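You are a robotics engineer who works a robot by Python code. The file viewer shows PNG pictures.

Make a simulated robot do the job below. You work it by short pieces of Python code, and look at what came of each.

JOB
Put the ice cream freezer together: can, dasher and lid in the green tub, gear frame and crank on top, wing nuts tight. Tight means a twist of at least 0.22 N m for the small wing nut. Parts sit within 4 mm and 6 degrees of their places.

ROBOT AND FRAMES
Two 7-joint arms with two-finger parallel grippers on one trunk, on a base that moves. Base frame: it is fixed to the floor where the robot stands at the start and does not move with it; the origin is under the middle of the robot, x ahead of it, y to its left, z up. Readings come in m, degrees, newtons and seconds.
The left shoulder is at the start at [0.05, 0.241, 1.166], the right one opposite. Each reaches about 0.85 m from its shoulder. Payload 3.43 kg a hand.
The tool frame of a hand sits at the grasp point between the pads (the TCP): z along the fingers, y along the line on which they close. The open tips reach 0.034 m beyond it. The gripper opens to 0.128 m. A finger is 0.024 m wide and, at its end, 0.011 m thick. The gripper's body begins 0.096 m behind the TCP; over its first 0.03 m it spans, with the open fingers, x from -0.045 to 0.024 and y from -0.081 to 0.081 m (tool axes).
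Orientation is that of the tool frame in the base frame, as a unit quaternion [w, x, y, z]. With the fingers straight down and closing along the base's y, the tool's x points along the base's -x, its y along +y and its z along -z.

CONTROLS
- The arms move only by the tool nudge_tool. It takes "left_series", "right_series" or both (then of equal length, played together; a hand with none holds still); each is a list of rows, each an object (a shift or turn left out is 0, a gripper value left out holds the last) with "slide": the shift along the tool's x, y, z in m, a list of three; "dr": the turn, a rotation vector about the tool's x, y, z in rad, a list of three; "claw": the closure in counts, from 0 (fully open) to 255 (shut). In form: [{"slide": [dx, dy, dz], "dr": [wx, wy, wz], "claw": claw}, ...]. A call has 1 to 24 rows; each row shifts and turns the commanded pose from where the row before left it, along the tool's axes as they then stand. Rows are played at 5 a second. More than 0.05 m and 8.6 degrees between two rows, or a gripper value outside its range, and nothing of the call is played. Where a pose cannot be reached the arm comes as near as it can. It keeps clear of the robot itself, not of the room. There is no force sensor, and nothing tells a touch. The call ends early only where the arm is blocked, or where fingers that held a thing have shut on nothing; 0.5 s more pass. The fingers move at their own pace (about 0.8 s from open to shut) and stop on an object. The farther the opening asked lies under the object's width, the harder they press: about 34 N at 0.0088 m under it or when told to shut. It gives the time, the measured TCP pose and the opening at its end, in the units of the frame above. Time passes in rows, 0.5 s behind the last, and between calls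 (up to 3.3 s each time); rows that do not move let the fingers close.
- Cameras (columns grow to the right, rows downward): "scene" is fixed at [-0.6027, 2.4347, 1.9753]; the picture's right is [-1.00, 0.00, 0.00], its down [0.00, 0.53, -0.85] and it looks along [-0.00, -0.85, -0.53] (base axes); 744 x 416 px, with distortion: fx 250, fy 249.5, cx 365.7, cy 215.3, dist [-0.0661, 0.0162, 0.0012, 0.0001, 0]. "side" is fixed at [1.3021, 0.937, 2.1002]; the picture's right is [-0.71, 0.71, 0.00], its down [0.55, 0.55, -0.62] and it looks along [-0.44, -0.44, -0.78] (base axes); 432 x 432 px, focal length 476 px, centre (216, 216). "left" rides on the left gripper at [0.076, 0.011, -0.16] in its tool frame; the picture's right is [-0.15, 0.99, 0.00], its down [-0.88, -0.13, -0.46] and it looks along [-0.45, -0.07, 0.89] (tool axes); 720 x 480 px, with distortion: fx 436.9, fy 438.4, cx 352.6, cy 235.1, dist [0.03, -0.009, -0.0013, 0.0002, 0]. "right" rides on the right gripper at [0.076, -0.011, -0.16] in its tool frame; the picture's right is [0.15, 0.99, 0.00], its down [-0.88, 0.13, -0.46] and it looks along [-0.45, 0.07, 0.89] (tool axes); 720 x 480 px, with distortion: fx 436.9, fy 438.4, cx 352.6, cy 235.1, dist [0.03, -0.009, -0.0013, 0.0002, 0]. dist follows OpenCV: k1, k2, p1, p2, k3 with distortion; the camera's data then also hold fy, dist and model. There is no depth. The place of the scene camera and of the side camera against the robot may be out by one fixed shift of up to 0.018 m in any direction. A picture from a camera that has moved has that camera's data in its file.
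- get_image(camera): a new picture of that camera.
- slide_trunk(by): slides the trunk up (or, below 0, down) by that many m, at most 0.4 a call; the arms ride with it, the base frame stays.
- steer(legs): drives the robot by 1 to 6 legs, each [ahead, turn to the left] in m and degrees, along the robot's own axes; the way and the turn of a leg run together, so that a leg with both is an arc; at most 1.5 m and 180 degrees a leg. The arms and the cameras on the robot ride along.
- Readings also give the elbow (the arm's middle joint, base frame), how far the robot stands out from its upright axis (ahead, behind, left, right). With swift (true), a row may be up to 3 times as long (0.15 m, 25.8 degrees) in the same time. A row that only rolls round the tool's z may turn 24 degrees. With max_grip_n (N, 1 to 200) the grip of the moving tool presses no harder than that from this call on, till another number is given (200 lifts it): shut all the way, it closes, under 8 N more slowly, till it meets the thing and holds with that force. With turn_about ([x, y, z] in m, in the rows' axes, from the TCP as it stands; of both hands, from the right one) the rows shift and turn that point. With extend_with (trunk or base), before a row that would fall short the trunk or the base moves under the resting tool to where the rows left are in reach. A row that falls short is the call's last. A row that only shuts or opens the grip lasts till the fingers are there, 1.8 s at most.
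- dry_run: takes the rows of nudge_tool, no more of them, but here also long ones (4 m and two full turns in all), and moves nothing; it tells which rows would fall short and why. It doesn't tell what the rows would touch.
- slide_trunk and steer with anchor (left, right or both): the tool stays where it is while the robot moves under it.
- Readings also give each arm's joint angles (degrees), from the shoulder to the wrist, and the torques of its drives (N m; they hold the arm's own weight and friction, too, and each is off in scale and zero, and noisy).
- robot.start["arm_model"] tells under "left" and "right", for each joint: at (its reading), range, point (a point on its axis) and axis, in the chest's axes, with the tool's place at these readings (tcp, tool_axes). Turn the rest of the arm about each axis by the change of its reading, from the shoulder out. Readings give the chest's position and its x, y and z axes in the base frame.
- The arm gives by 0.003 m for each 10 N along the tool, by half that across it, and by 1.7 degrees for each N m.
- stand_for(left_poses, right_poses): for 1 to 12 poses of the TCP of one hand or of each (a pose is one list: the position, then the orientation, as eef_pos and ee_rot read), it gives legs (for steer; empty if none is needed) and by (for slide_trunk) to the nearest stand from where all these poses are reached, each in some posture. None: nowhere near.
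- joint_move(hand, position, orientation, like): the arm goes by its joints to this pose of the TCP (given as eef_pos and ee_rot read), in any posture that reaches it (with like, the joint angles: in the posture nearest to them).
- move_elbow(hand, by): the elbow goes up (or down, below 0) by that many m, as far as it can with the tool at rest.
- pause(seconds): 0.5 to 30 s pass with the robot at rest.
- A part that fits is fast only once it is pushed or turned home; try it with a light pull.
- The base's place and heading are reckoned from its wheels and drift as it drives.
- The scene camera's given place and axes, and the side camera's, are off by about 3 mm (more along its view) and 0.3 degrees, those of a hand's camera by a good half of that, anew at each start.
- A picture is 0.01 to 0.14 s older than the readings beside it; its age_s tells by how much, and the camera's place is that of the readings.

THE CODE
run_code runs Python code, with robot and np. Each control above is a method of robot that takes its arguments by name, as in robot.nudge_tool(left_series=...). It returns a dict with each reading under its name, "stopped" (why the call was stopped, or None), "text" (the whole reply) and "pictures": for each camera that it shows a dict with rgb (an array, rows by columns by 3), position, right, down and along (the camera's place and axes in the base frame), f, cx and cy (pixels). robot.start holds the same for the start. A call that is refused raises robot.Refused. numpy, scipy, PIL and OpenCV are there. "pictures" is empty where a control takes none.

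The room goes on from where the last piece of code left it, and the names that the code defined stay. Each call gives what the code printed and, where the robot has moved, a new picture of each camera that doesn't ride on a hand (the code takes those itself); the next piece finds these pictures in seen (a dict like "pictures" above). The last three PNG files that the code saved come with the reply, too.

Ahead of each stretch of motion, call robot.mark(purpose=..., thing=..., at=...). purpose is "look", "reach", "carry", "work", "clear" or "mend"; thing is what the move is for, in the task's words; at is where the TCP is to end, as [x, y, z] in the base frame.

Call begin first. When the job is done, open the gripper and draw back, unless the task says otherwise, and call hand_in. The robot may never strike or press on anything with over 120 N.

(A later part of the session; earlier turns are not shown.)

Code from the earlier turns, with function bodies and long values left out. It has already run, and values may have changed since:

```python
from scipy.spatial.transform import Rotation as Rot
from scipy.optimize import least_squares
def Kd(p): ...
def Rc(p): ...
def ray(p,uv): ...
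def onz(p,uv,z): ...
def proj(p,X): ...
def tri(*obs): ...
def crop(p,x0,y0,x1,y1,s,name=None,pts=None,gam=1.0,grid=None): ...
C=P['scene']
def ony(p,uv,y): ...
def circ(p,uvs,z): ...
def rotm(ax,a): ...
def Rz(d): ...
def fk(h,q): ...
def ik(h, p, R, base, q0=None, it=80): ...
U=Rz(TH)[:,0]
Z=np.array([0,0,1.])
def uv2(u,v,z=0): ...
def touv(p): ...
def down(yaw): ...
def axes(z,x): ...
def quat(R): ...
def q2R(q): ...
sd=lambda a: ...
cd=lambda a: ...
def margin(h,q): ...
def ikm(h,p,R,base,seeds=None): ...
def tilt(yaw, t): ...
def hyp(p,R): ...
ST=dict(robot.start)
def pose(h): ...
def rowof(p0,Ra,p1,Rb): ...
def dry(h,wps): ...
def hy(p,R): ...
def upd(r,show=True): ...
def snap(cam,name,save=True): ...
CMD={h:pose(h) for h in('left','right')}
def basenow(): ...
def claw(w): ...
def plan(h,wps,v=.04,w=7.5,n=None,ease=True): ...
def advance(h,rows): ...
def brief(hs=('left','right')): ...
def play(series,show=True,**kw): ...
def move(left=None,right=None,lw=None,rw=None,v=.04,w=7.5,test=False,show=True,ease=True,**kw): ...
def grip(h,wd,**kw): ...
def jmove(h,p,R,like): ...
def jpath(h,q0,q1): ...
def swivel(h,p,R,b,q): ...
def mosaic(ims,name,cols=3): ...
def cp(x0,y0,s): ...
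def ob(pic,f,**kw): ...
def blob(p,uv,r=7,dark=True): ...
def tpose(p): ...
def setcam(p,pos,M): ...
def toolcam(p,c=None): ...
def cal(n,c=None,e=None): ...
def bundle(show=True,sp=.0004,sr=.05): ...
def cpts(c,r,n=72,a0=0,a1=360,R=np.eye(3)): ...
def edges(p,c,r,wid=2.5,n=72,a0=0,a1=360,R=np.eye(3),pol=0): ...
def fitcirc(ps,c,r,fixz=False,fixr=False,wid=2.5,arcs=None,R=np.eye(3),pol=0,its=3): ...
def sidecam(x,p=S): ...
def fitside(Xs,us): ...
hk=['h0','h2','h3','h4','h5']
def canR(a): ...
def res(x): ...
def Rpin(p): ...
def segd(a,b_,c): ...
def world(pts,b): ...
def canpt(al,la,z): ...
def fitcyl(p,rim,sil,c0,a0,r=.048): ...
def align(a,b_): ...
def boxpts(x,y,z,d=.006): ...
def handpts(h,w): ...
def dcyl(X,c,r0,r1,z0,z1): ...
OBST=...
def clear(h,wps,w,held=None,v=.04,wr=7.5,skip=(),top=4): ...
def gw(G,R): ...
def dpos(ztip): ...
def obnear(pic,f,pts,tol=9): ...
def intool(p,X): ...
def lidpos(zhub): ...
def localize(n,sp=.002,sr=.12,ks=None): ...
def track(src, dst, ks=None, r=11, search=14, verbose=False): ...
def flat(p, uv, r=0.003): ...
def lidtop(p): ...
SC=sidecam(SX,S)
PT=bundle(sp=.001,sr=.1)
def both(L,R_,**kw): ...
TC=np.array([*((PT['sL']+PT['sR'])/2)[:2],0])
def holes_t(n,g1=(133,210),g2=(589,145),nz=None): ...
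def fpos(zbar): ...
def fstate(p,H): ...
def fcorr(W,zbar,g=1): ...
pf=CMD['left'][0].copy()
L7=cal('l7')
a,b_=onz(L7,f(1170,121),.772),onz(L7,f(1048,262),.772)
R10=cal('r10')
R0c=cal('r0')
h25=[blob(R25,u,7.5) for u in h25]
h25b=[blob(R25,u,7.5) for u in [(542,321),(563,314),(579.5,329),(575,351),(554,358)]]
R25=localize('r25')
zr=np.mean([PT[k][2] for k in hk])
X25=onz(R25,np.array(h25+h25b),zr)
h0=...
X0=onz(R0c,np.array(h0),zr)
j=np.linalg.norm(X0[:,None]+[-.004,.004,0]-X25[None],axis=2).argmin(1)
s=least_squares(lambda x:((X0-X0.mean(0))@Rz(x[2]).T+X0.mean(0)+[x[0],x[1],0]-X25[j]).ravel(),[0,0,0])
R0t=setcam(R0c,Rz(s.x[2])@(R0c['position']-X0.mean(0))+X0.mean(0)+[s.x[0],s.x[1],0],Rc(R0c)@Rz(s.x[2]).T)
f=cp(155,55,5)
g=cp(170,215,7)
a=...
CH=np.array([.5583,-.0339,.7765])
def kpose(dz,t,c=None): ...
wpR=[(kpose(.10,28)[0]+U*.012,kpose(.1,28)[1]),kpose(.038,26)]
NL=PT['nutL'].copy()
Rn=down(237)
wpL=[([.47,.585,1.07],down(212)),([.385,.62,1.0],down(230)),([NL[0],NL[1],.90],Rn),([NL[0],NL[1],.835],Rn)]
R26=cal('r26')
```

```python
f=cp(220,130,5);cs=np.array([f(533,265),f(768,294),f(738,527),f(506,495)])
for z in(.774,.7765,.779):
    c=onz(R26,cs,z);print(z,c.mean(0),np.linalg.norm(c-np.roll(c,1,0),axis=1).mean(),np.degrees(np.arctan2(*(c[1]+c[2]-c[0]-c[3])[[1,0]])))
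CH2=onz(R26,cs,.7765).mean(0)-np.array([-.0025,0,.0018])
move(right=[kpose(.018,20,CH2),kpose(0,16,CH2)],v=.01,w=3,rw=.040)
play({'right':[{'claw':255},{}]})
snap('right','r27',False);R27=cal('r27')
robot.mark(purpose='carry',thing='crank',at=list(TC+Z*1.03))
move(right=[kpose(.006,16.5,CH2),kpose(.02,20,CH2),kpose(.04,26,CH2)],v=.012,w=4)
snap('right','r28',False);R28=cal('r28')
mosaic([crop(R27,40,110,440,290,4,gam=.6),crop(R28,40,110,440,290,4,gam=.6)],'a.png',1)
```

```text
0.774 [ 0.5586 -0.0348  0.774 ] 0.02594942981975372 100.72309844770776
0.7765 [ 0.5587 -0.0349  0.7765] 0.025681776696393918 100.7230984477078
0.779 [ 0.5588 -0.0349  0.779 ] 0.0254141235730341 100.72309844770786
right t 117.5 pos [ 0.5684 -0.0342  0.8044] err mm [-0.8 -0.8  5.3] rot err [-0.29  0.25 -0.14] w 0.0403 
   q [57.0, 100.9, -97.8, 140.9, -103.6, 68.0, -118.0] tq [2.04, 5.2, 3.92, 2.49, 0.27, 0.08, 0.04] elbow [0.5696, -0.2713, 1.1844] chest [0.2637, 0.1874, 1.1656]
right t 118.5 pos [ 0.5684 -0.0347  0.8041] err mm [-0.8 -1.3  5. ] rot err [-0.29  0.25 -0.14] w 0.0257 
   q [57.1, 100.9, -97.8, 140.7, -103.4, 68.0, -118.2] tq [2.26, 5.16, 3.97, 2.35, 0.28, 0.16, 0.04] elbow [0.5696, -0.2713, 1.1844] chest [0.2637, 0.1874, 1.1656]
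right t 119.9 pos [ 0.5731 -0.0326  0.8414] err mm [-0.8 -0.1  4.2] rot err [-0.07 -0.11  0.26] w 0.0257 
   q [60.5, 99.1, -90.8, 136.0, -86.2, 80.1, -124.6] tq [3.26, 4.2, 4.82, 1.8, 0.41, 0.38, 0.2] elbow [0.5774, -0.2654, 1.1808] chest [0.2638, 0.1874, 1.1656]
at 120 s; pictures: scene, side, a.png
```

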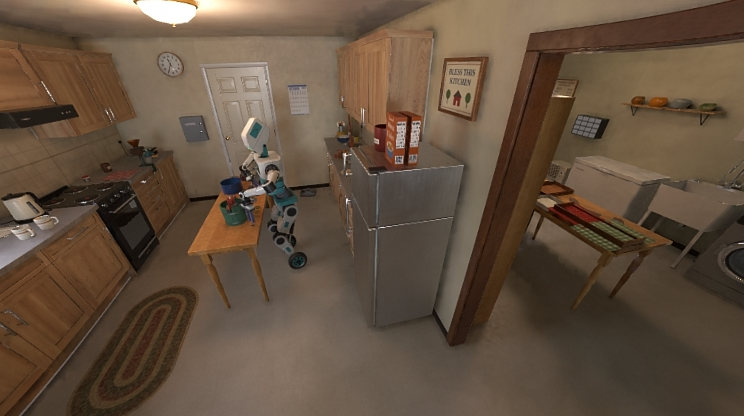

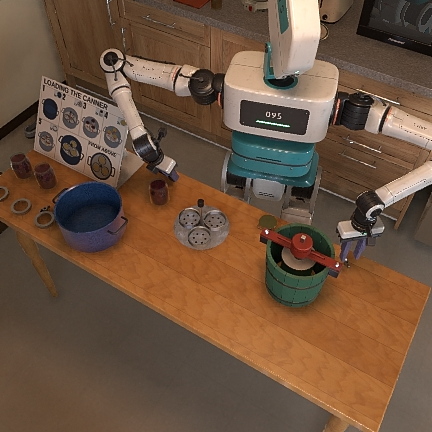

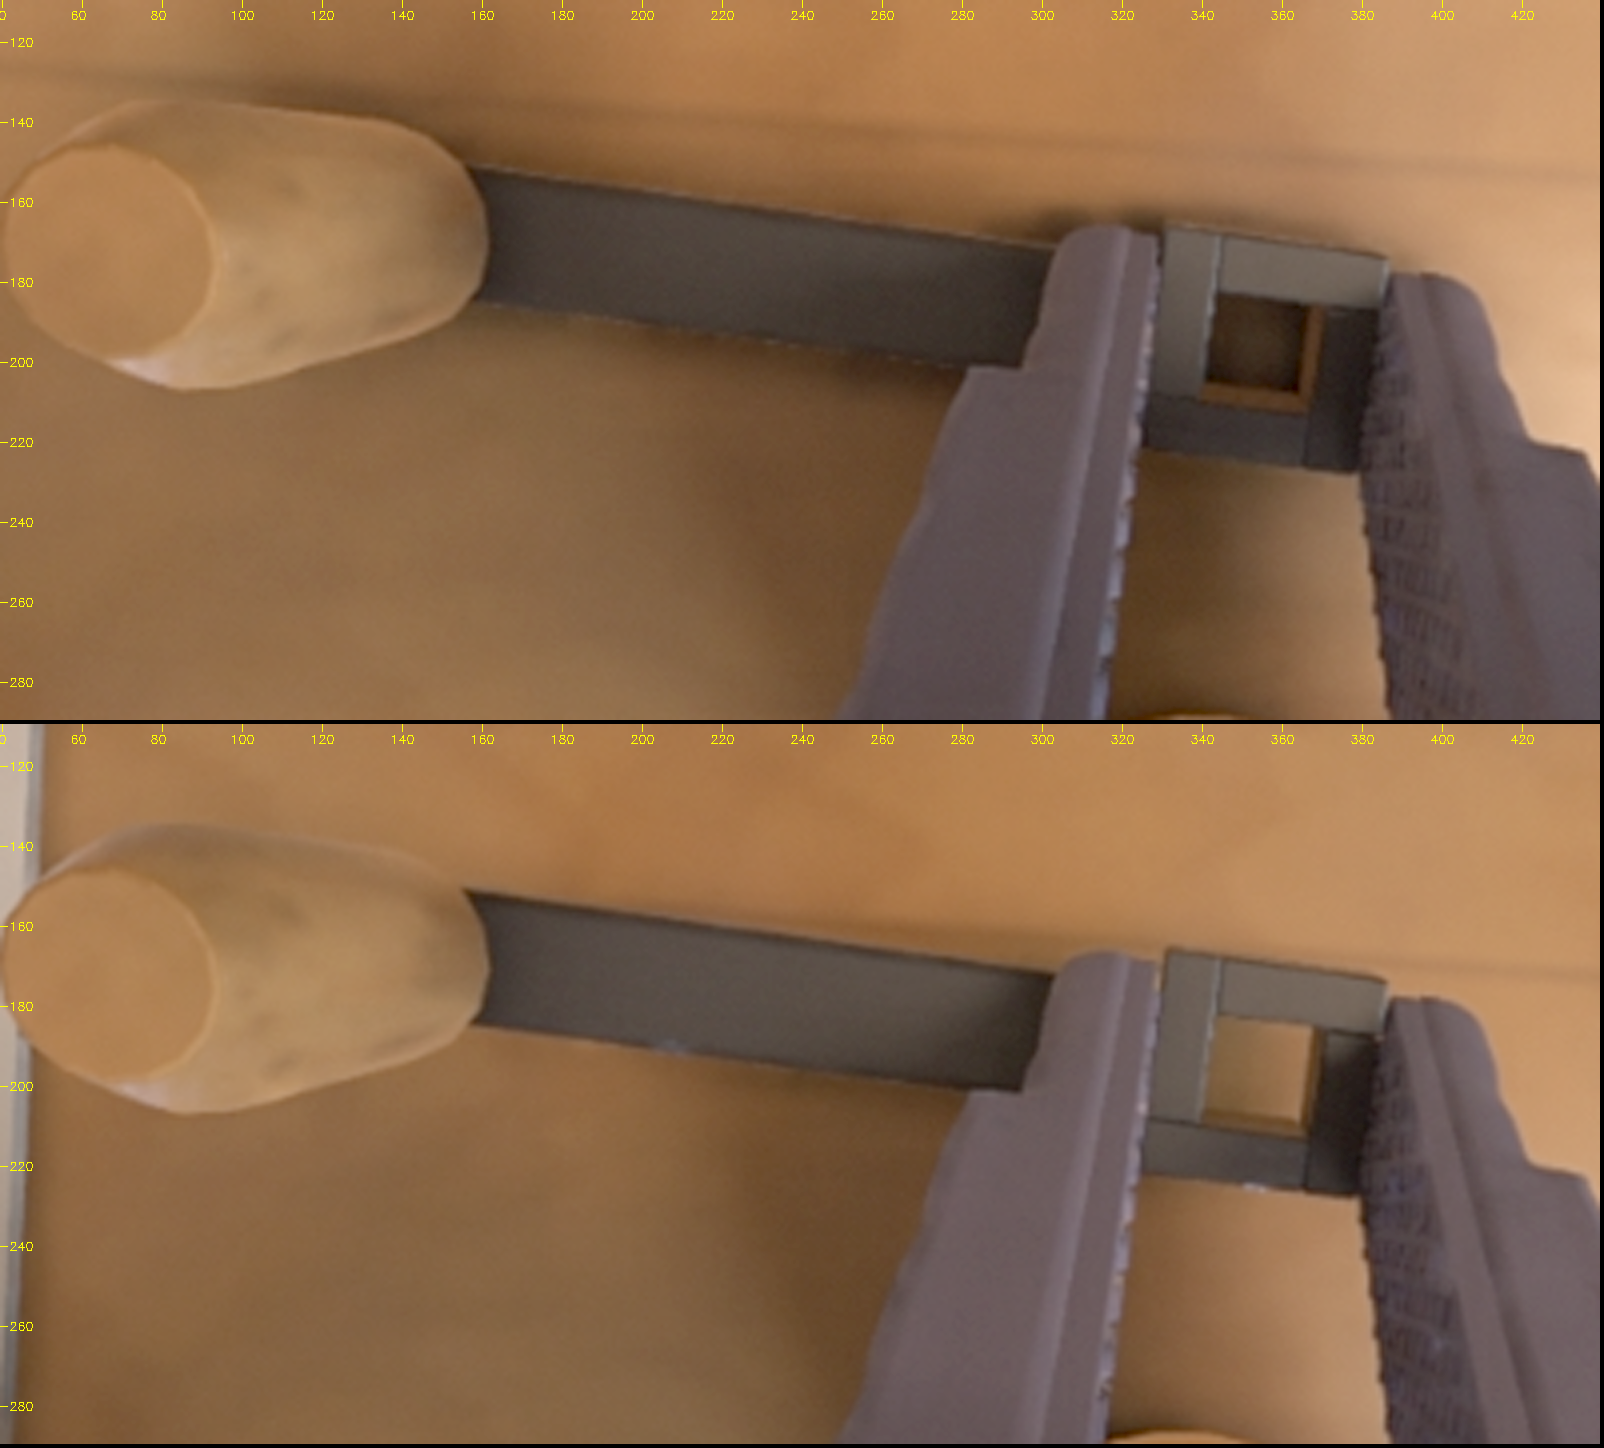

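```python
f=cp(40,110,4);cs=np.array([f(1166,222),f(1388,256),f(1358,474),f(1140,446)])
z=.7765
for _ in range(3):
    c=onz(R27,cs,z);z=R27['position'][2]-(R27['position'][2]-z)*.0258/np.linalg.norm(c-np.roll(c,1,0),axis=1).mean()
hc=onz(R27,np.array([f(1214,287),f(1324,303),f(1309,414),f(1199,399)]),z)
k_t=intool(R27,hc.mean(0));kz_t=R27['R'].T@Z;d=c[1]+c[2]-c[0]-c[3];ky_t=R27['R'].T@(d/np.linalg.norm(d));print(z,k_t,kz_t,ky_t,np.linalg.norm(hc-np.roll(hc,1,0),axis=1))
a=onz(R27,np.array([f(470,168),f(1050,246),f(475,301),f(960,364)]),z-.0115);d=a[1]+a[3]-a[0]-a[2];ky_t=R27['R'].T@(d/np.linalg.norm(d));print(ky_t)
L21=cal('l21');sq=onz(L21,blob(L21,(351,168),19,dark=False),1.006);print('drive',sq)
L20=cal('l20');g=cp(70,0,3);c=onz(L20,np.array([g(797,654),g(892,641),g(903,728),g(812,740)]),1.005);print(c.mean(0),np.linalg.norm(c-np.roll(c,1,0),axis=1),np.degrees(np.arctan2(*(c[1]+c[2]-c[0]-c[3])[[1,0]])))
DC=np.array([.5551,.5497,0]);kh=15.15
Rk2=axes(Z,[cd(kh),sd(kh),0])@axes(kz_t,ky_t).T
def kpos(z): return DC+Z*z-Rk2@k_t
held=np.r_[[k_t-kz_t*.021-ky_t*t for t in np.arange(-.013,.112,.005)],[k_t-ky_t*.11+kz_t*t for t in np.arange(-.02,.05,.005)]]
wp=[(kpose(.11,28)[0]+U*.018,kpose(.1,28)[1],.025),([.645,.06,1.0],tilt(-12,-22)),([.645,.28,1.085],tilt(-52,-17)),(kpos(1.06)+[.015,-.04,0],tilt(-72,-16)),(kpos(1.034)+[.002,0,0],Rk2,.018)]
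clear('right',wp,.026,held,skip=('handle',),top=6)
move(right=wp,v=.036)
snap('right','r29');R29=cal('r29');print(R29['tcp']+R29['R']@k_t,R29['R']@kz_t)
crop(R29,280,110,440,270,7,'a.png',gam=.6,pts=proj(R29,[DC+Z*1.006]))
```

```text
0.775685253883855 [ 0.0013 -0.      0.029 ] [ 0.2815 -0.0044 -0.9596] [-0.0018  1.     -0.0051] [0.013  0.0128 0.013  0.013 ]
[ 0.0088  1.     -0.002 ]
drive [0.5556 0.5498 1.006 ]
[0.5541 0.5491 1.005 ] [0.0124 0.012  0.0124 0.0119] -74.82284478003501
22 rows [(('held', 'drive'), (0.006, 21)), (('finger', 'jar'), (0.0116, 0)), (('finger', 'drive'), (0.0206, 21)), (('held', 'housing'), (0.027, 21)), (('held', 'jar'), (0.0328, 3)), (('finger', 'housing'), (0.0394, 21))]
right t 125.1 pos [0.559  0.5426 1.0637] err mm [-0.6  1.9  2.2] rot err [-0.68  0.08  0.13] w 0.0257 
   q [102.4, -3.4, -81.8, 74.8, -81.4, 84.5, 7.2] tq [13.94, 2.37, 8.71, 0.19, 0.17, -0.61, 0.02] elbow [0.6686, 0.2002, 1.2314] chest [0.2653, 0.1874, 1.1646]
[0.5558 0.5512 1.0336] [0.0028 0.0095 1.    ]
at 125 s; pictures: scene, side, r29.png, a.png
```

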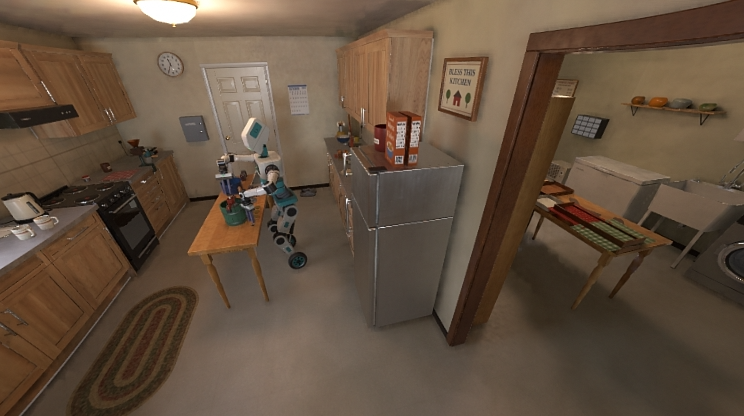

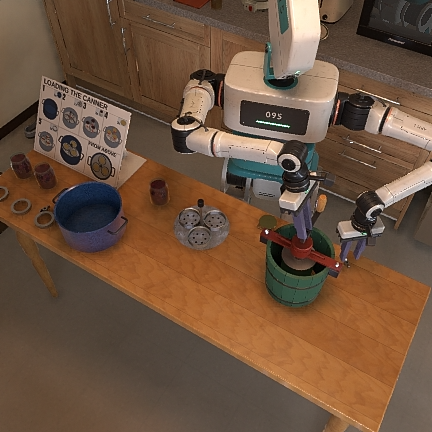

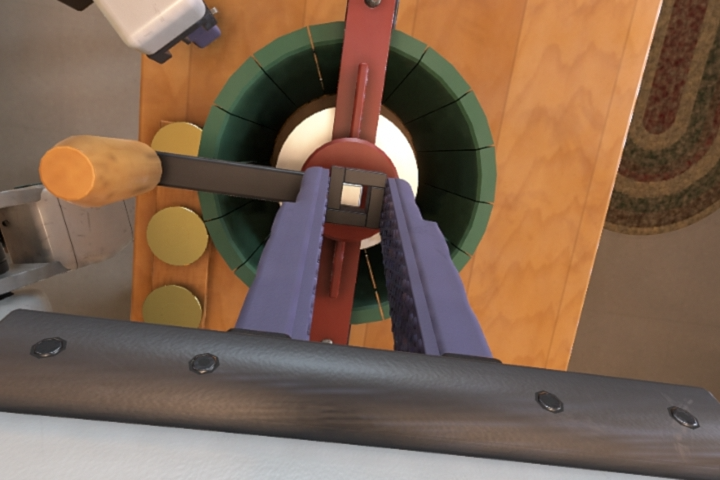

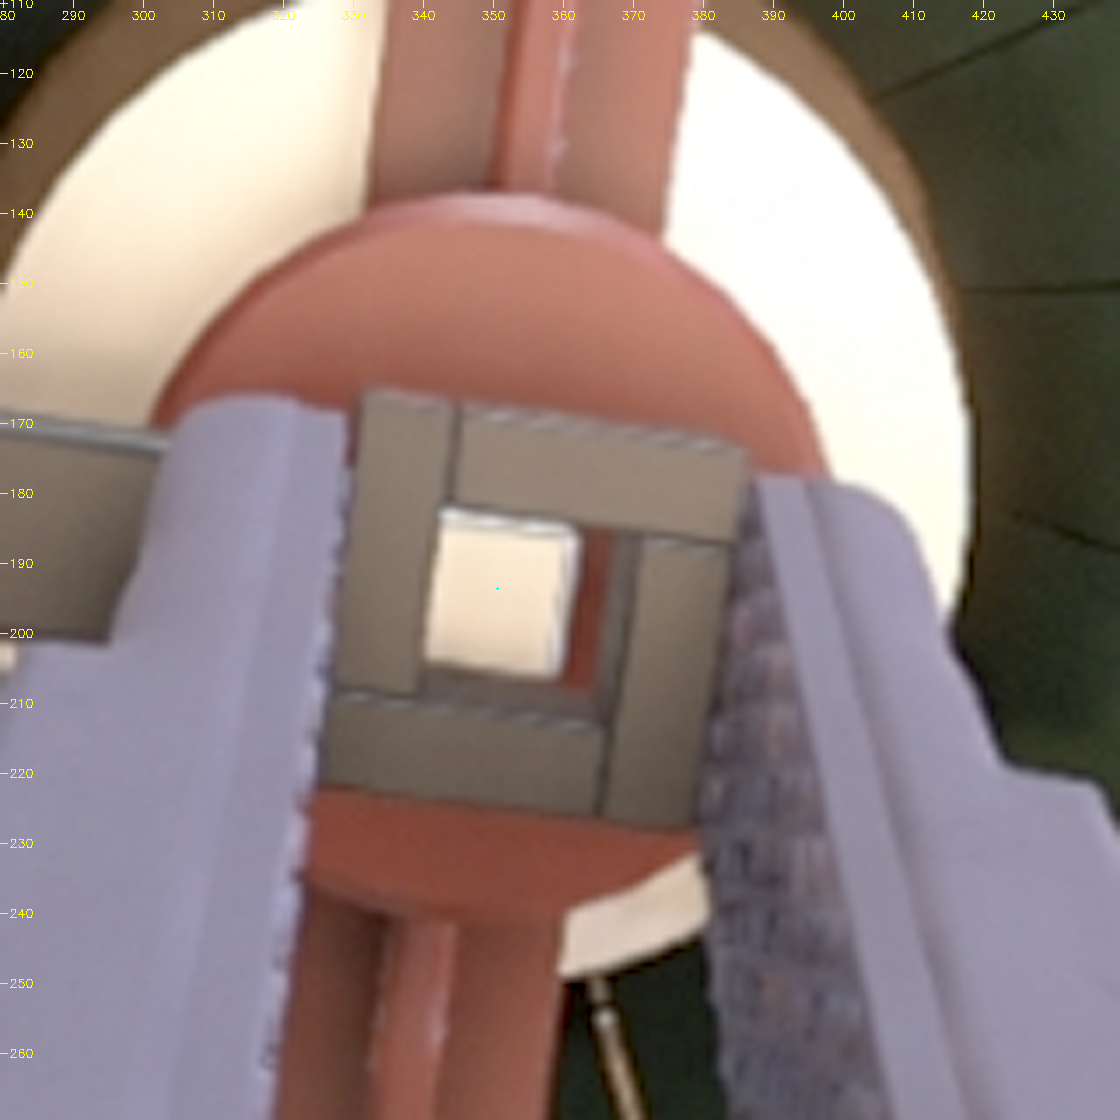

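```python
f=cp(280,110,7);UU,VV=Rz(kh)[:,0],Rz(kh)[:,1]
def uvk(X): return np.round((np.array(X)-DC)@np.c_[UU,VV]*1000,2)
hb=R29['tcp']+R29['R']@(k_t-kz_t*.021);print('hole bottom (model)',uvk(hb),hb[2])
print('hole bottom edges',uvk(onz(R29,np.array([f(611,540),f(595,675),f(430,661),f(560,679)]),hb[2])))
print('drive edges',uvk(onz(R29,np.array([f(580,545),f(564,670),f(450,507),f(565,523)]),1.005)))
hs=fitcirc([R29],DC+Z*.984,.03,fixz=True,wid=3,arcs=[(35,180)]);print('housing',hs,uvk(hs[0]))
print('housing pts',[uvk([*circ(R29,[f(148,425),f(230,295),f(360,217),f(500,191),f(665,237),f(770,340),f(830,470),f(700,853),f(570,910),f(480,921),f(310,880)],.984)[0],0])])
d=R29['R']@ky_t;print('yaw',np.degrees(np.arctan2(d[1],d[0])))
```

```text
hole bottom (model) [0.94 1.13] 1.0125968880790053
hole bottom edges [[ 7.44  5.23]
 [ 7.66 -4.69]
 [-4.5  -5.25]
 [ 5.15 -5.32]]
drive edges [[ 5.75  3.95]
 [ 5.86 -5.56]
 [-4.34  5.47]
 [ 4.4   5.44]]
housing (array([0.5546, 0.5491, 0.984 ]), 0.02957, 0.09, [71]) [-0.61 -0.48]
housing pts [array([-0.47, -0.57])]
yaw 15.31020200640257
at 125 s; pictures: none, as the robot has not moved
```

```python
kb_t=k_t-kz_t*.021
def nudge(h,pt,d,D=np.eye(3)):
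    p,R=CMD[h];return (p+R@pt+np.array(d)-D@R@pt,D@R)
D=Rot.from_rotvec(Rot.from_matrix(align(R29['R']@kz_t,Z)).as_rotvec()*.7).as_matrix()
move(right=[nudge('right',kb_t,-UU*.00145-VV*.0017-Z*.005,D)],v=.003)
snap('right','r30',False);R30=cal('r30')
def kstate(p):
    hb=p['tcp']+p['R']@kb_t;hs=fitcirc([p],DC+Z*.984,.02957,fixr=True,wid=5,arcs=[(35,180)]);hs2=fitcirc([p],[*hs[0][:2],.984],.02957,fixz=True,wid=3,arcs=[(35,180)])
    d=p['R']@ky_t;print('hole',uvk(hb),round(hb[2],4),'housing',uvk(hs[0]),round(hs[0][2],4),uvk(hs2[0]),hs2[1:],'up',p['R']@kz_t,'yaw',round(np.degrees(np.arctan2(d[1],d[0])),2))
kstate(R30)
crop(R30,310,150,400,245,12,'a.png',gam=.6)
```

```text
right t 126.0 pos [0.5574 0.5398 1.0584] err mm [-1.2  1.5  1.9] rot err [-0.29  0.05  0.1 ] w 0.0257 
   q [101.8, -2.4, -82.2, 77.0, -82.2, 83.5, 8.1] tq [13.61, 2.39, 8.19, -0.16, 0.08, -0.54, 0.1] elbow [0.6716, 0.1944, 1.2341] chest [0.2652, 0.1874, 1.1646]
hole [ 1.05 -0.22] 1.0083 housing [0.99 0.19] 0.9851 [1.04 0.1 ] (0.0297, 0.09, [70]) up [-0.0015  0.0003  1.    ] yaw 15.3
at 126 s; pictures: scene, side, a.png
```

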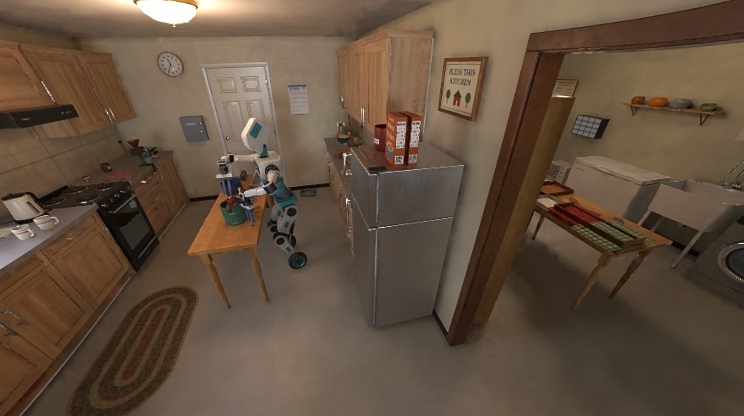

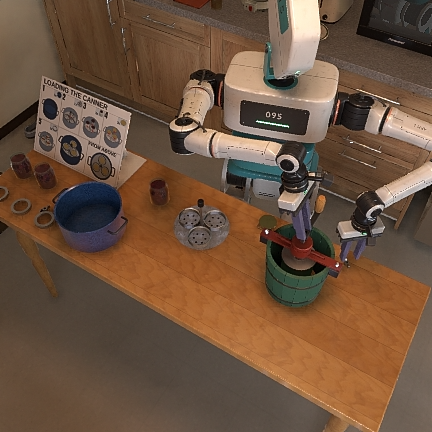

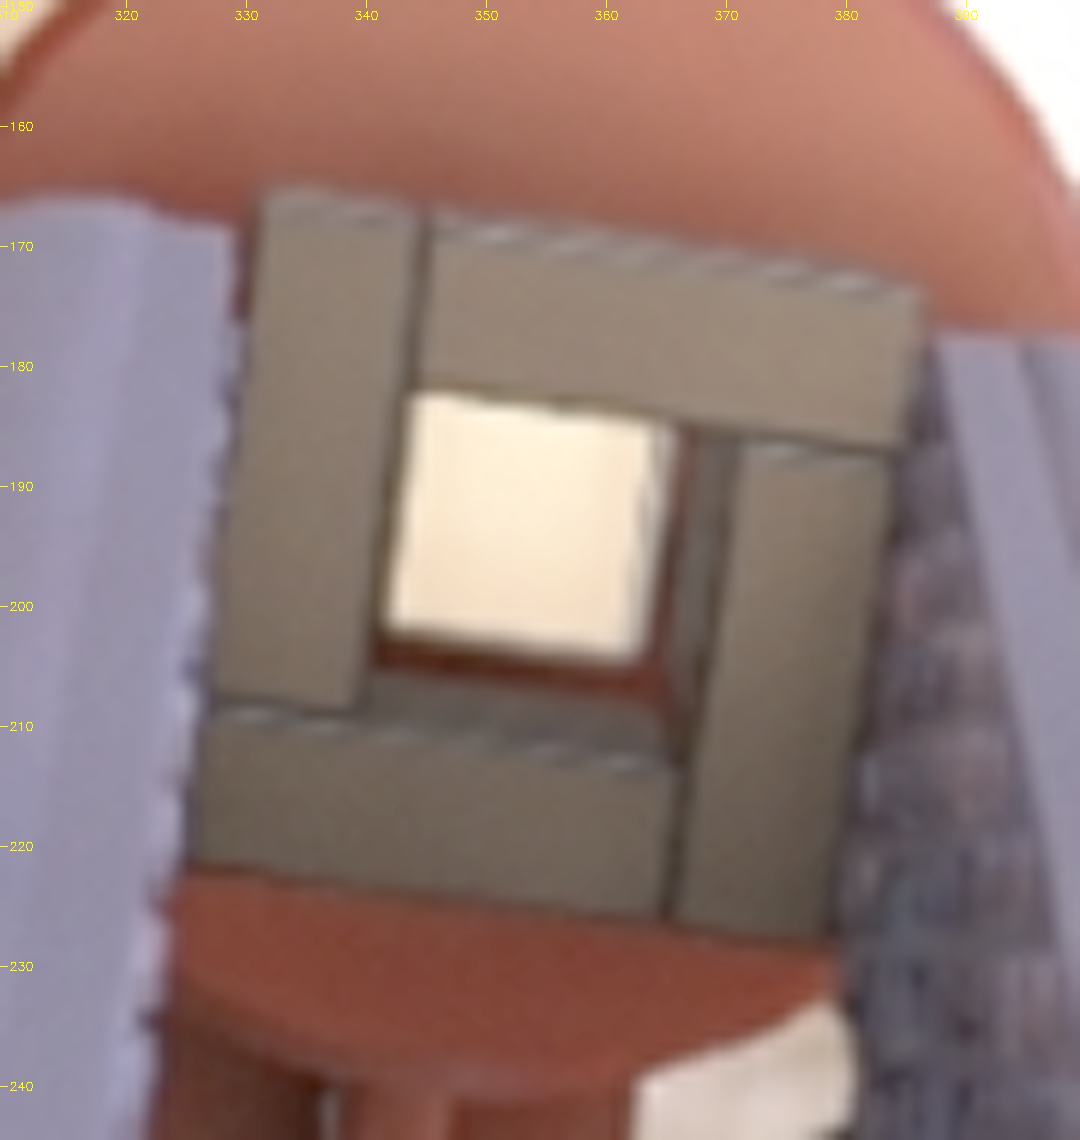

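```python
pk=CMD['right'][0]+VV*.0003
robot.mark(purpose='work',thing='crank',at=list(pk-Z*.023))
move(right=[(pk-Z*.012,None)],v=.003)
snap('right','r31',False);R31=cal('r31');kstate(R31)
if ST['right_joint torques'][0]>11.5:
    move(right=[(pk-Z*.034,None)],v=.005)
    snap('right','r32',False);R32=cal('r32');kstate(R32)
    mosaic([crop(R31,290,130,420,260,6,gam=.6),crop(R32,290,130,420,260,6,gam=.6)],'a.png',2)
else: crop(R31,290,130,420,260,8,'a.png',gam=.6)
```

```text
right t 127.6 pos [0.5583 0.5388 1.0458] err mm [-0.2  0.2  1.3] rot err [-0.26 -0.13  0.24] w 0.0257 
   q [100.8, -2.0, -83.1, 78.4, -83.2, 82.3, 8.9] tq [13.01, 1.31, 7.96, 0.74, 0.6, -0.35, 0.2] elbow [0.6736, 0.1953, 1.2217] chest [0.2653, 0.1875, 1.1645]
hole [-1.14 -1.04] 0.9978 housing [-0.64 -0.55] 0.9869 [-0.49 -0.78] (0.02993, 0.1, [70]) up [-0.0032 -0.002   1.    ] yaw 15.34
right t 129.0 pos [0.5575 0.5389 1.0313] err mm [-1.   0.3  8.8] rot err [-0.06  0.16  0.11] w 0.0257 
   q [99.3, -1.6, -84.1, 79.2, -84.3, 80.7, 9.0] tq [7.32, 0.31, 1.69, 1.22, 0.47, 0.67, 0.14] elbow [0.6772, 0.197, 1.2165] chest [0.2638, 0.1856, 1.1655]
hole [-0.3  -0.73] 0.9826 housing [ 0.02 -0.36] 0.9857 [ 0.11 -0.5 ] (0.0298, 0.09, [71]) up [ 0.0011 -0.007   1.    ] yaw 15.35
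at 129 s; pictures: scene, side, a.png
```

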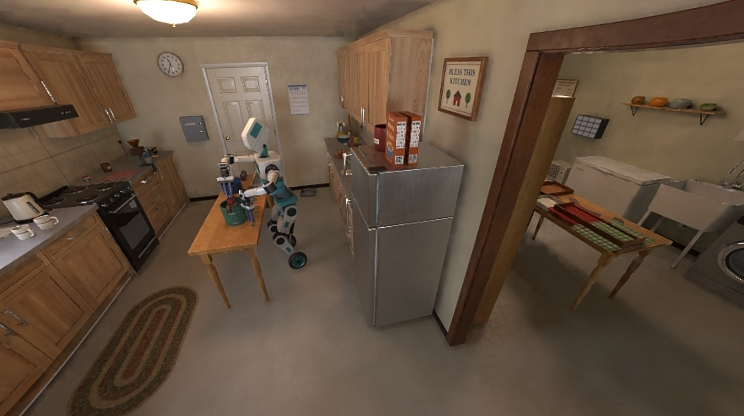

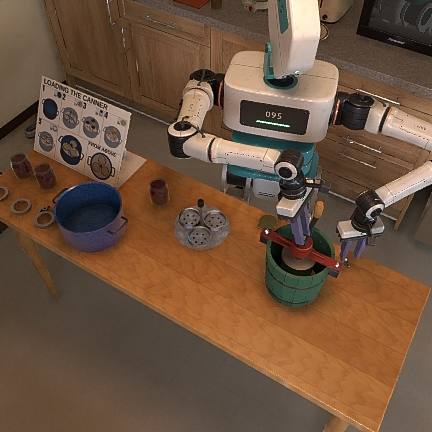

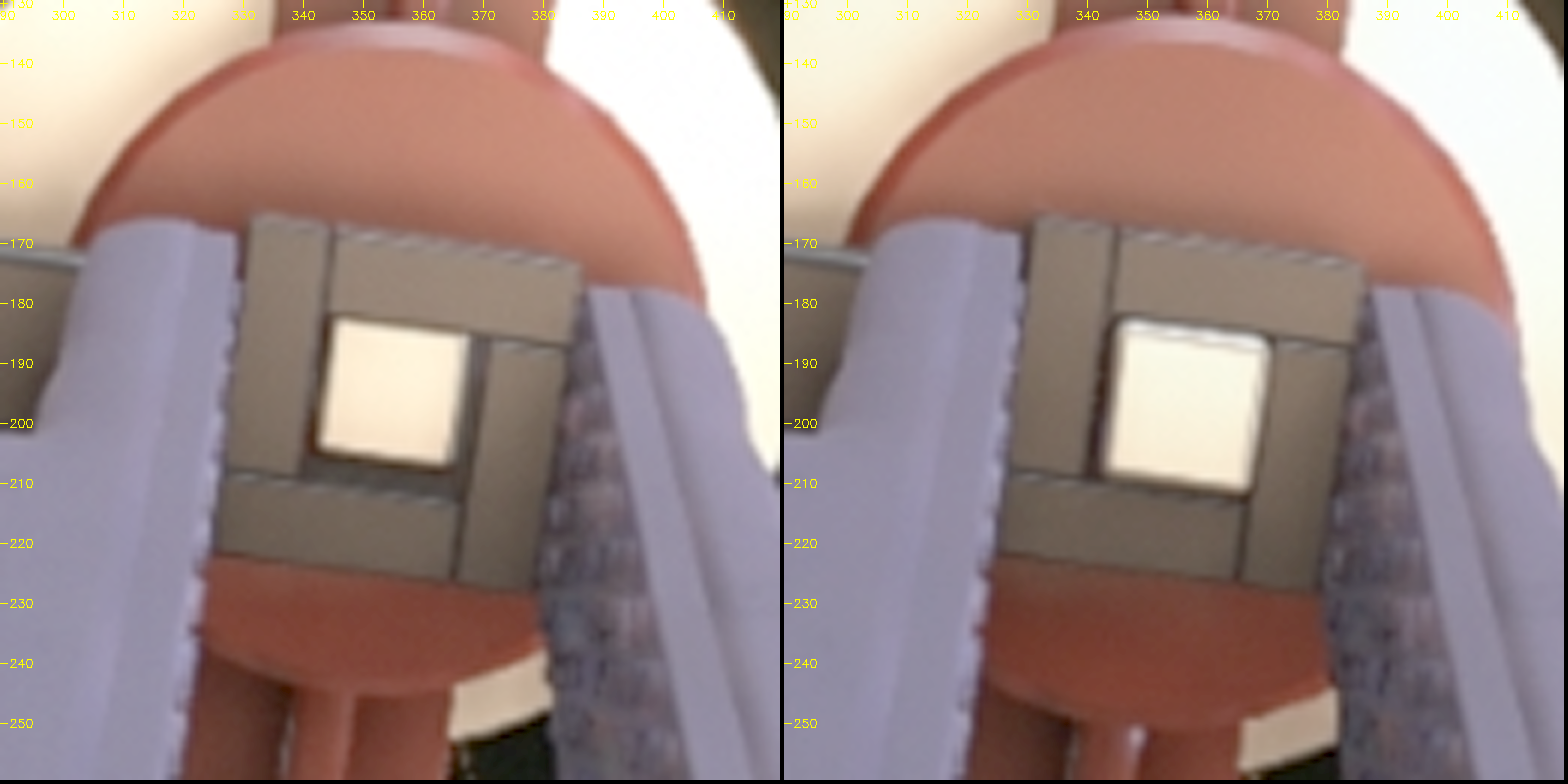

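```python
move(right=[(pk-Z*.0205,None)],v=.005)
snap('right','r33');R33=cal('r33');kstate(R33)
print('rim',fitcirc([R32],TC+Z*.9443,.0993,fixr=True,wid=6,pol=1),fitcirc([R33],TC+Z*.9443,.0993,fixr=True,wid=6,pol=1))
mosaic([crop(R32,290,130,420,260,6,gam=.6),crop(R33,290,130,420,260,6,gam=.6)],'a.png',2)
```

```text
right t 130.2 pos [0.5574 0.5406 1.0385] err mm [-1.1  2.   2.5] rot err [-0.45  0.03  0.11] w 0.0257 
   q [100.0, -2.0, -83.6, 78.5, -83.6, 81.7, 8.7] tq [14.25, 1.84, 8.05, -0.11, 0.1, -0.46, 0.07] elbow [0.6777, 0.1975, 1.2235] chest [0.2634, 0.1868, 1.1654]
hole [-1.32 -1.43] 0.9885 housing [-0.97 -0.9 ] 0.985 [-0.92 -0.99] (0.02971, 0.1, [71]) up [0.0002 0.0017 1.    ] yaw 15.33
rim (array([0.5556, 0.5504, 0.9446]), 0.0993, 0.16, [50]) (array([0.5548, 0.5495, 0.9445]), 0.0993, 0.14, [49])
at 130 s; pictures: scene, side, r33.png, a.png
```

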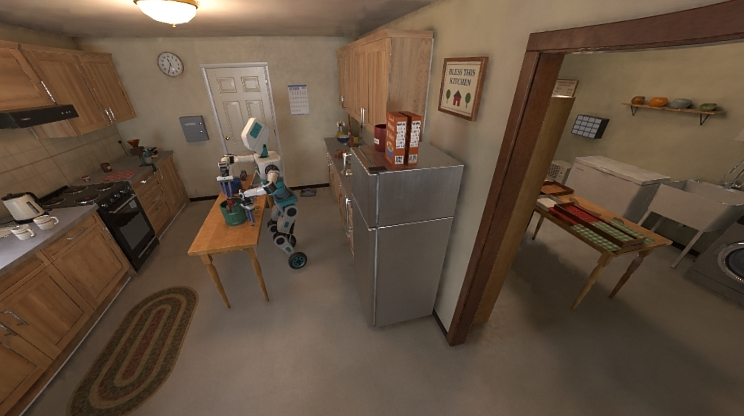

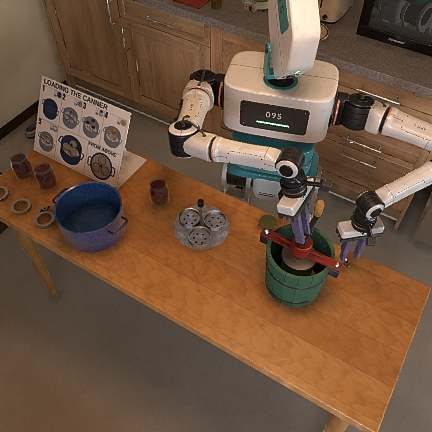

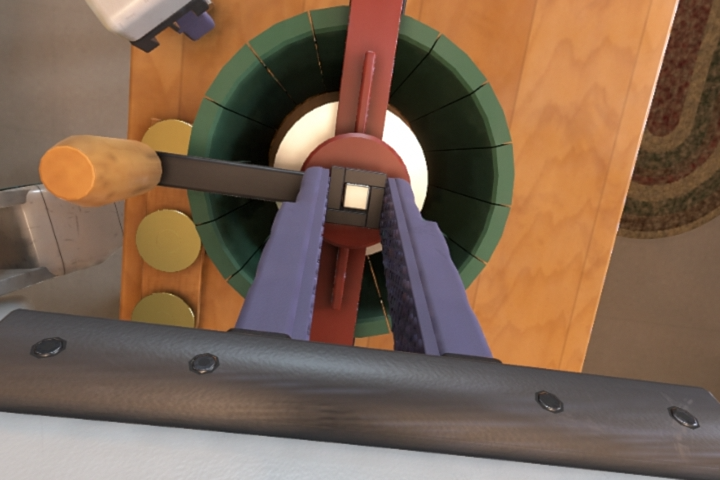

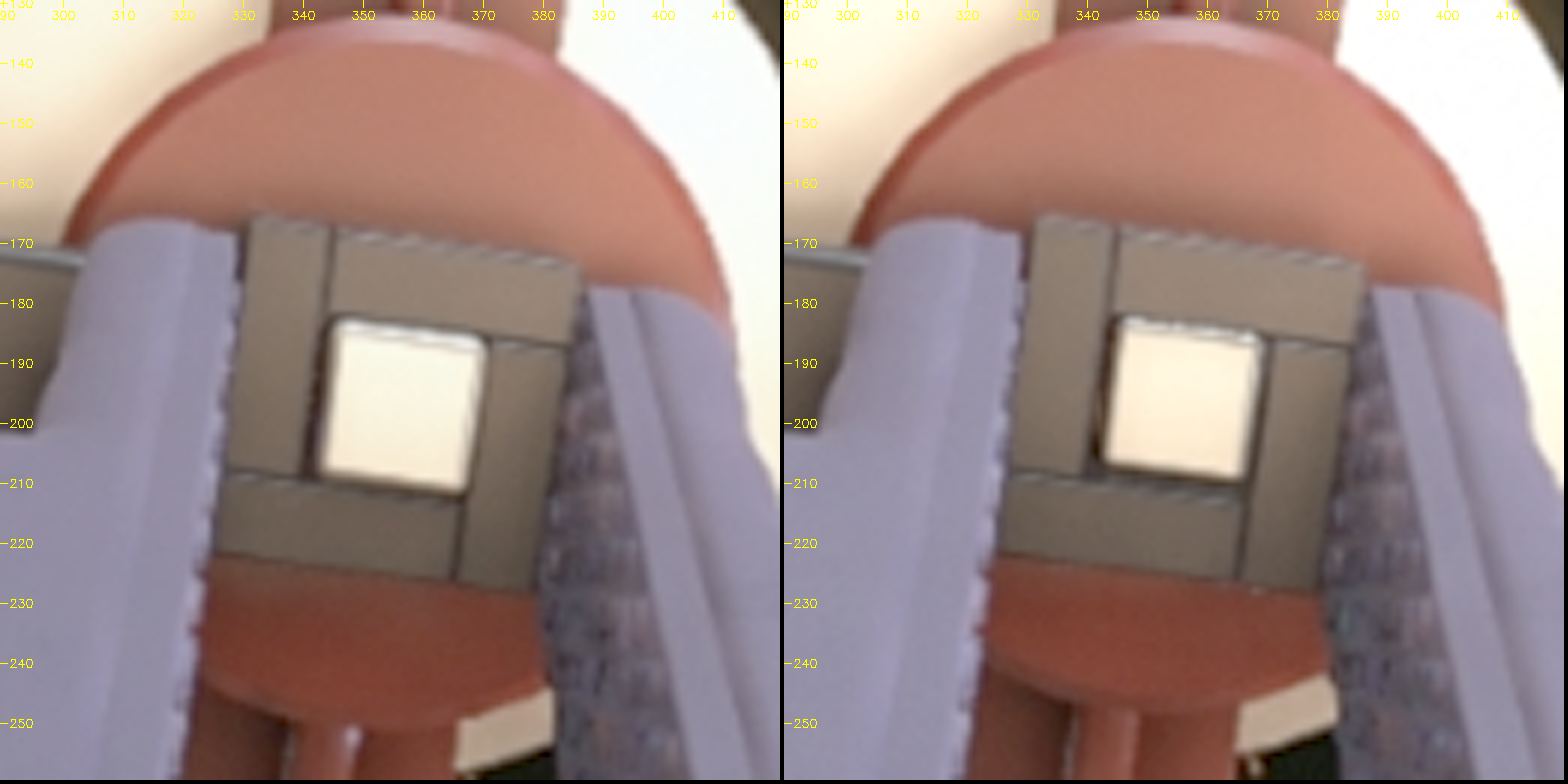

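```python
move(right=[(pk-Z*.040,None)],v=.006)
snap('right','r34',False);R34=cal('r34');kstate(R34)
robot.mark(purpose='clear',thing='crank',at=list(pk+Z*.03))
play({'right':[dict(rowof(*CMD['right'],pk-Z*.027,CMD['right'][1]),claw=claw(.04)),{},{}]},show=False)
move(right=[(pk+Z*.02-VV*.008,None)],v=.025)
snap('right','r35');R35=cal('r35')
NR=onz(SC,(44.8,208),.77);a,b_=onz(SC,(40,210.3),.773),onz(SC,(49.3,205.7),.773);print(NR,a,b_,np.degrees(np.arctan2(*(b_-a)[[1,0]])),'ring',onz(SC,(44.5,218.5),.765),'pot handle',onz(SC,(52.5,201),.865),onz(SC,(64,188.5),.865),circ(SC,[(54.5,211),(93,181),(121,203),(81,233)],.885))
print(tri((SC,(87.7,207)),(C,(230.7,181.7))))
crop(SC,20,180,80,235,14,'a.png')
```

```text
right t 131.3 pos [0.5569 0.5396 1.032 ] err mm [-1.6  1.  15.5] rot err [0.2  0.12 0.02] w 0.0258 
   q [99.1, -1.5, -84.1, 79.4, -84.6, 80.4, 9.2] tq [5.05, -0.51, -0.87, 0.94, 0.48, 0.7, 0.13] elbow [0.6761, 0.1932, 1.217] chest [0.2629, 0.186, 1.1661]
hole [-0.96 -0.57] 0.9825 housing [-0.69 -0.78] 0.9855 [-0.61 -0.91] (0.02977, 0.1, [71]) up [ 0.0009 -0.012   0.9999] yaw 15.23
right t 133.0 pos [0.5595 0.5308 1.0803] err mm [-1.1 -0.1  3.8] rot err [-0.13  0.07  0.1 ] w 0.0404 
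   q [103.6, -1.0, -80.4, 78.1, -80.7, 85.3, 8.5] tq [13.57, 2.17, 7.3, -0.05, 0.01, -0.42, 0.13] elbow [0.6759, 0.1895, 1.2416] chest [0.2642, 0.186, 1.1648]
[ 0.9691 -0.2648  0.77  ] [ 0.9879 -0.2646  0.773 ] [ 0.9524 -0.2603  0.773 ] 173.0539712654728 ring [ 0.9944 -0.2277  0.765 ] pot handle [ 0.9566 -0.1867  0.865 ] [ 0.8973 -0.2085  0.865 ] (array([ 0.8888, -0.0689]), np.float64(0.1099), np.float64(0.00173))
(array([ 0.8867, -0.0799,  0.8675]), [array([0. , 0.1]), array([ 0., -0.])])
at 133 s; pictures: scene, side, r35.png, a.png
```

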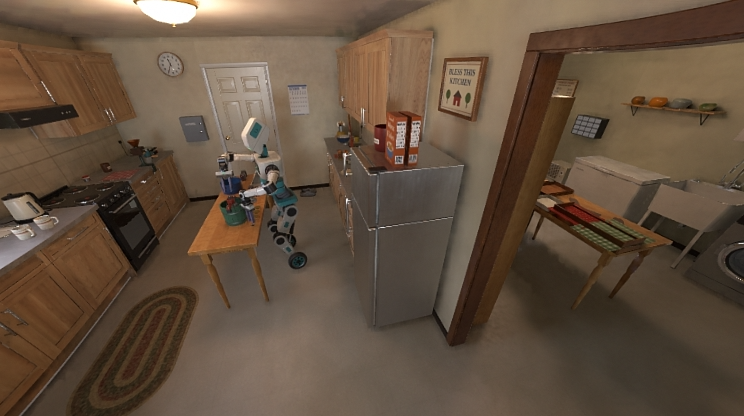

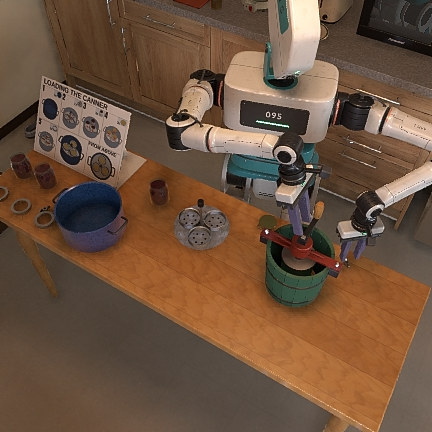

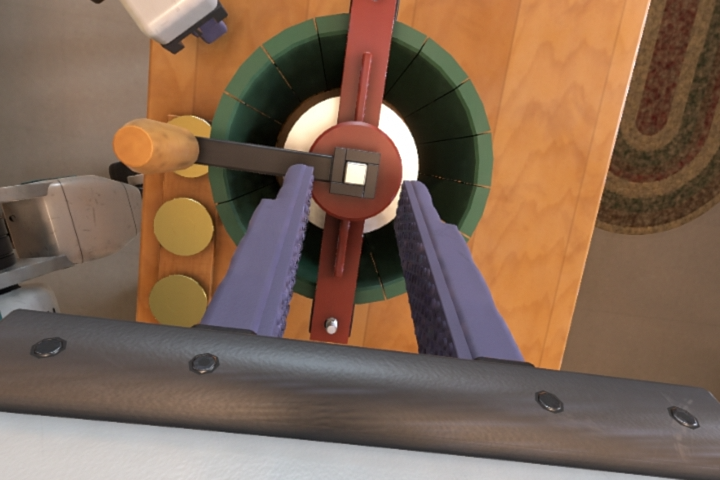

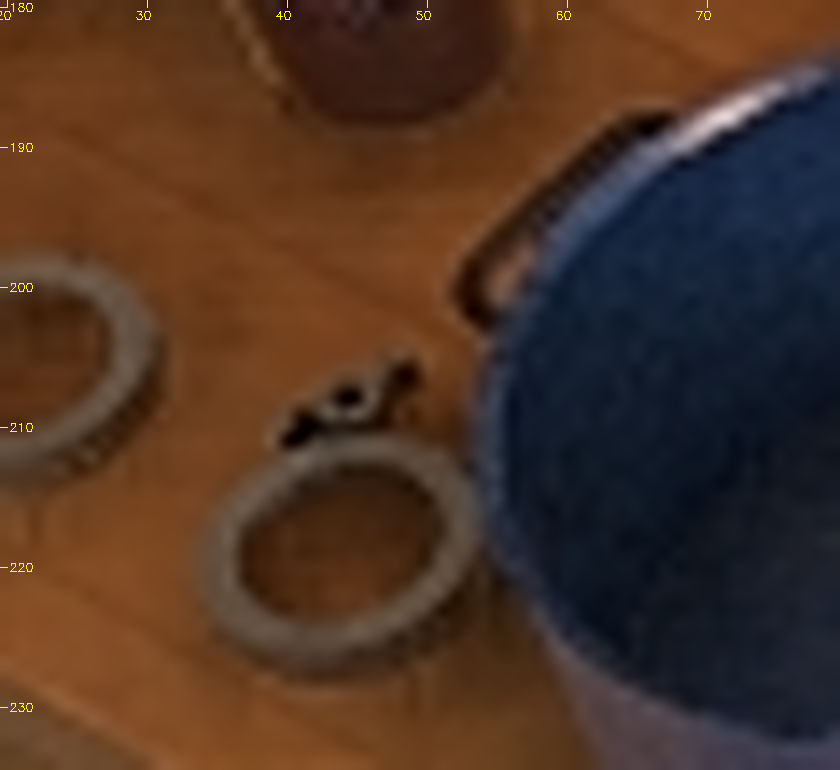

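```python
L22=cal('l22');n22=fitcirc([L22],onz(L22,(353.5,170),.770),.0042,fixz=True,pol=1);print(n22,fitcirc([L22],n22[0],.0088,fixz=True),L22['tcp']-CMD['left'][0])
a,b_=onz(L22,(348.7,133),.777),onz(L22,(358,206),.777);wh=np.degrees(np.arctan2(*(a-b_)[[1,0]]));print(a,b_,wh)
OBST['handle']=(DC-UU*.1,0,.012,.99,1.056);OBST['pot']=([.888,-.075],0,.12,.755,.885);OBST['pothandle']=([.925,-.2],0,.035,.85,.87);OBST['drive']=(TC,0,.019,.98,1.007)
Rnr=tilt(173,-10)
wpR=[([.70,.33,1.08],tilt(-100,-12)),([.90,-.08,1.03],tilt(-160,-10)),([.957,-.245,.98],tilt(-184,-10)),([.966,-.268,.905],Rnr)]
clear('right',wpR,.036)
off=L22['tcp']-CMD['left'][0];pn=np.array([n22[0][0]-off[0],n22[0][1]-off[1],.7925]);Rn=down(wh+180)
Lr=plan('left',[(pn,Rn)],v=.012);Lr[0]['claw']=claw(.03);Lr+=[{},{},{'claw':255}]
Rr_=plan('right',wpR,v=.048,w=8.3);Rr_[0]['claw']=claw(.03);print(len(Rr_))
robot.mark(purpose='reach',thing='wing nuts',at=list(pn))
both(Lr,Rr_)
snap('left','l23',False);snap('right','r36')
L23=cal('l23');R36=cal('r36')
mosaic([crop(L23,290,120,420,260,6,gam=.7),crop(R36,290,90,420,230,6,gam=.7)],'a.png',2)
```

```text
(array([0.3728, 0.6258, 0.77  ]), 0.00418, 0.01, [72]) (array([0.3728, 0.6259, 0.77  ]), 0.00853, 0.09, [65]) [ 0.0007 -0.0008 -0.0036]
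[0.385  0.6433 0.777 ] [0.3631 0.6114 0.777 ] 55.50995837146958
26 rows [(('finger', 'pothandle'), (0.0193, 25)), (('finger', 'drive'), (0.037, 0)), (('finger', 'pot'), (0.055, 25)), (('finger', 'housing'), (0.0551, 0))]
23
left t 138.1 pos [0.3722 0.625  0.7942] err mm [ 0.1 -1.6  1.7] rot err [-0.1  -0.05  0.03] w 0.0158 
   q [94.7, 71.7, -124.9, 125.6, -107.7, 64.7, 80.9] tq [5.94, -1.16, 4.5, 0.95, -0.13, -0.42, -0.01] elbow [0.1237, 0.7246, 1.1624] chest [0.2633, 0.1869, 1.1662]
right t 138.1 pos [ 0.964  -0.2636  0.9059] err mm [-2.   4.4  0.9] rot err [-0.18  0.36  0.08] w 0.0296 
   q [81.3, 87.2, -86.4, 54.6, -88.7, 76.0, 6.4] tq [5.84, 2.56, 6.16, 0.05, -0.11, -0.34, 0.06] elbow [0.6273, -0.236, 1.1648] chest [0.2633, 0.1869, 1.1662]
at 138 s; pictures: scene, side, r36.png, a.png
```

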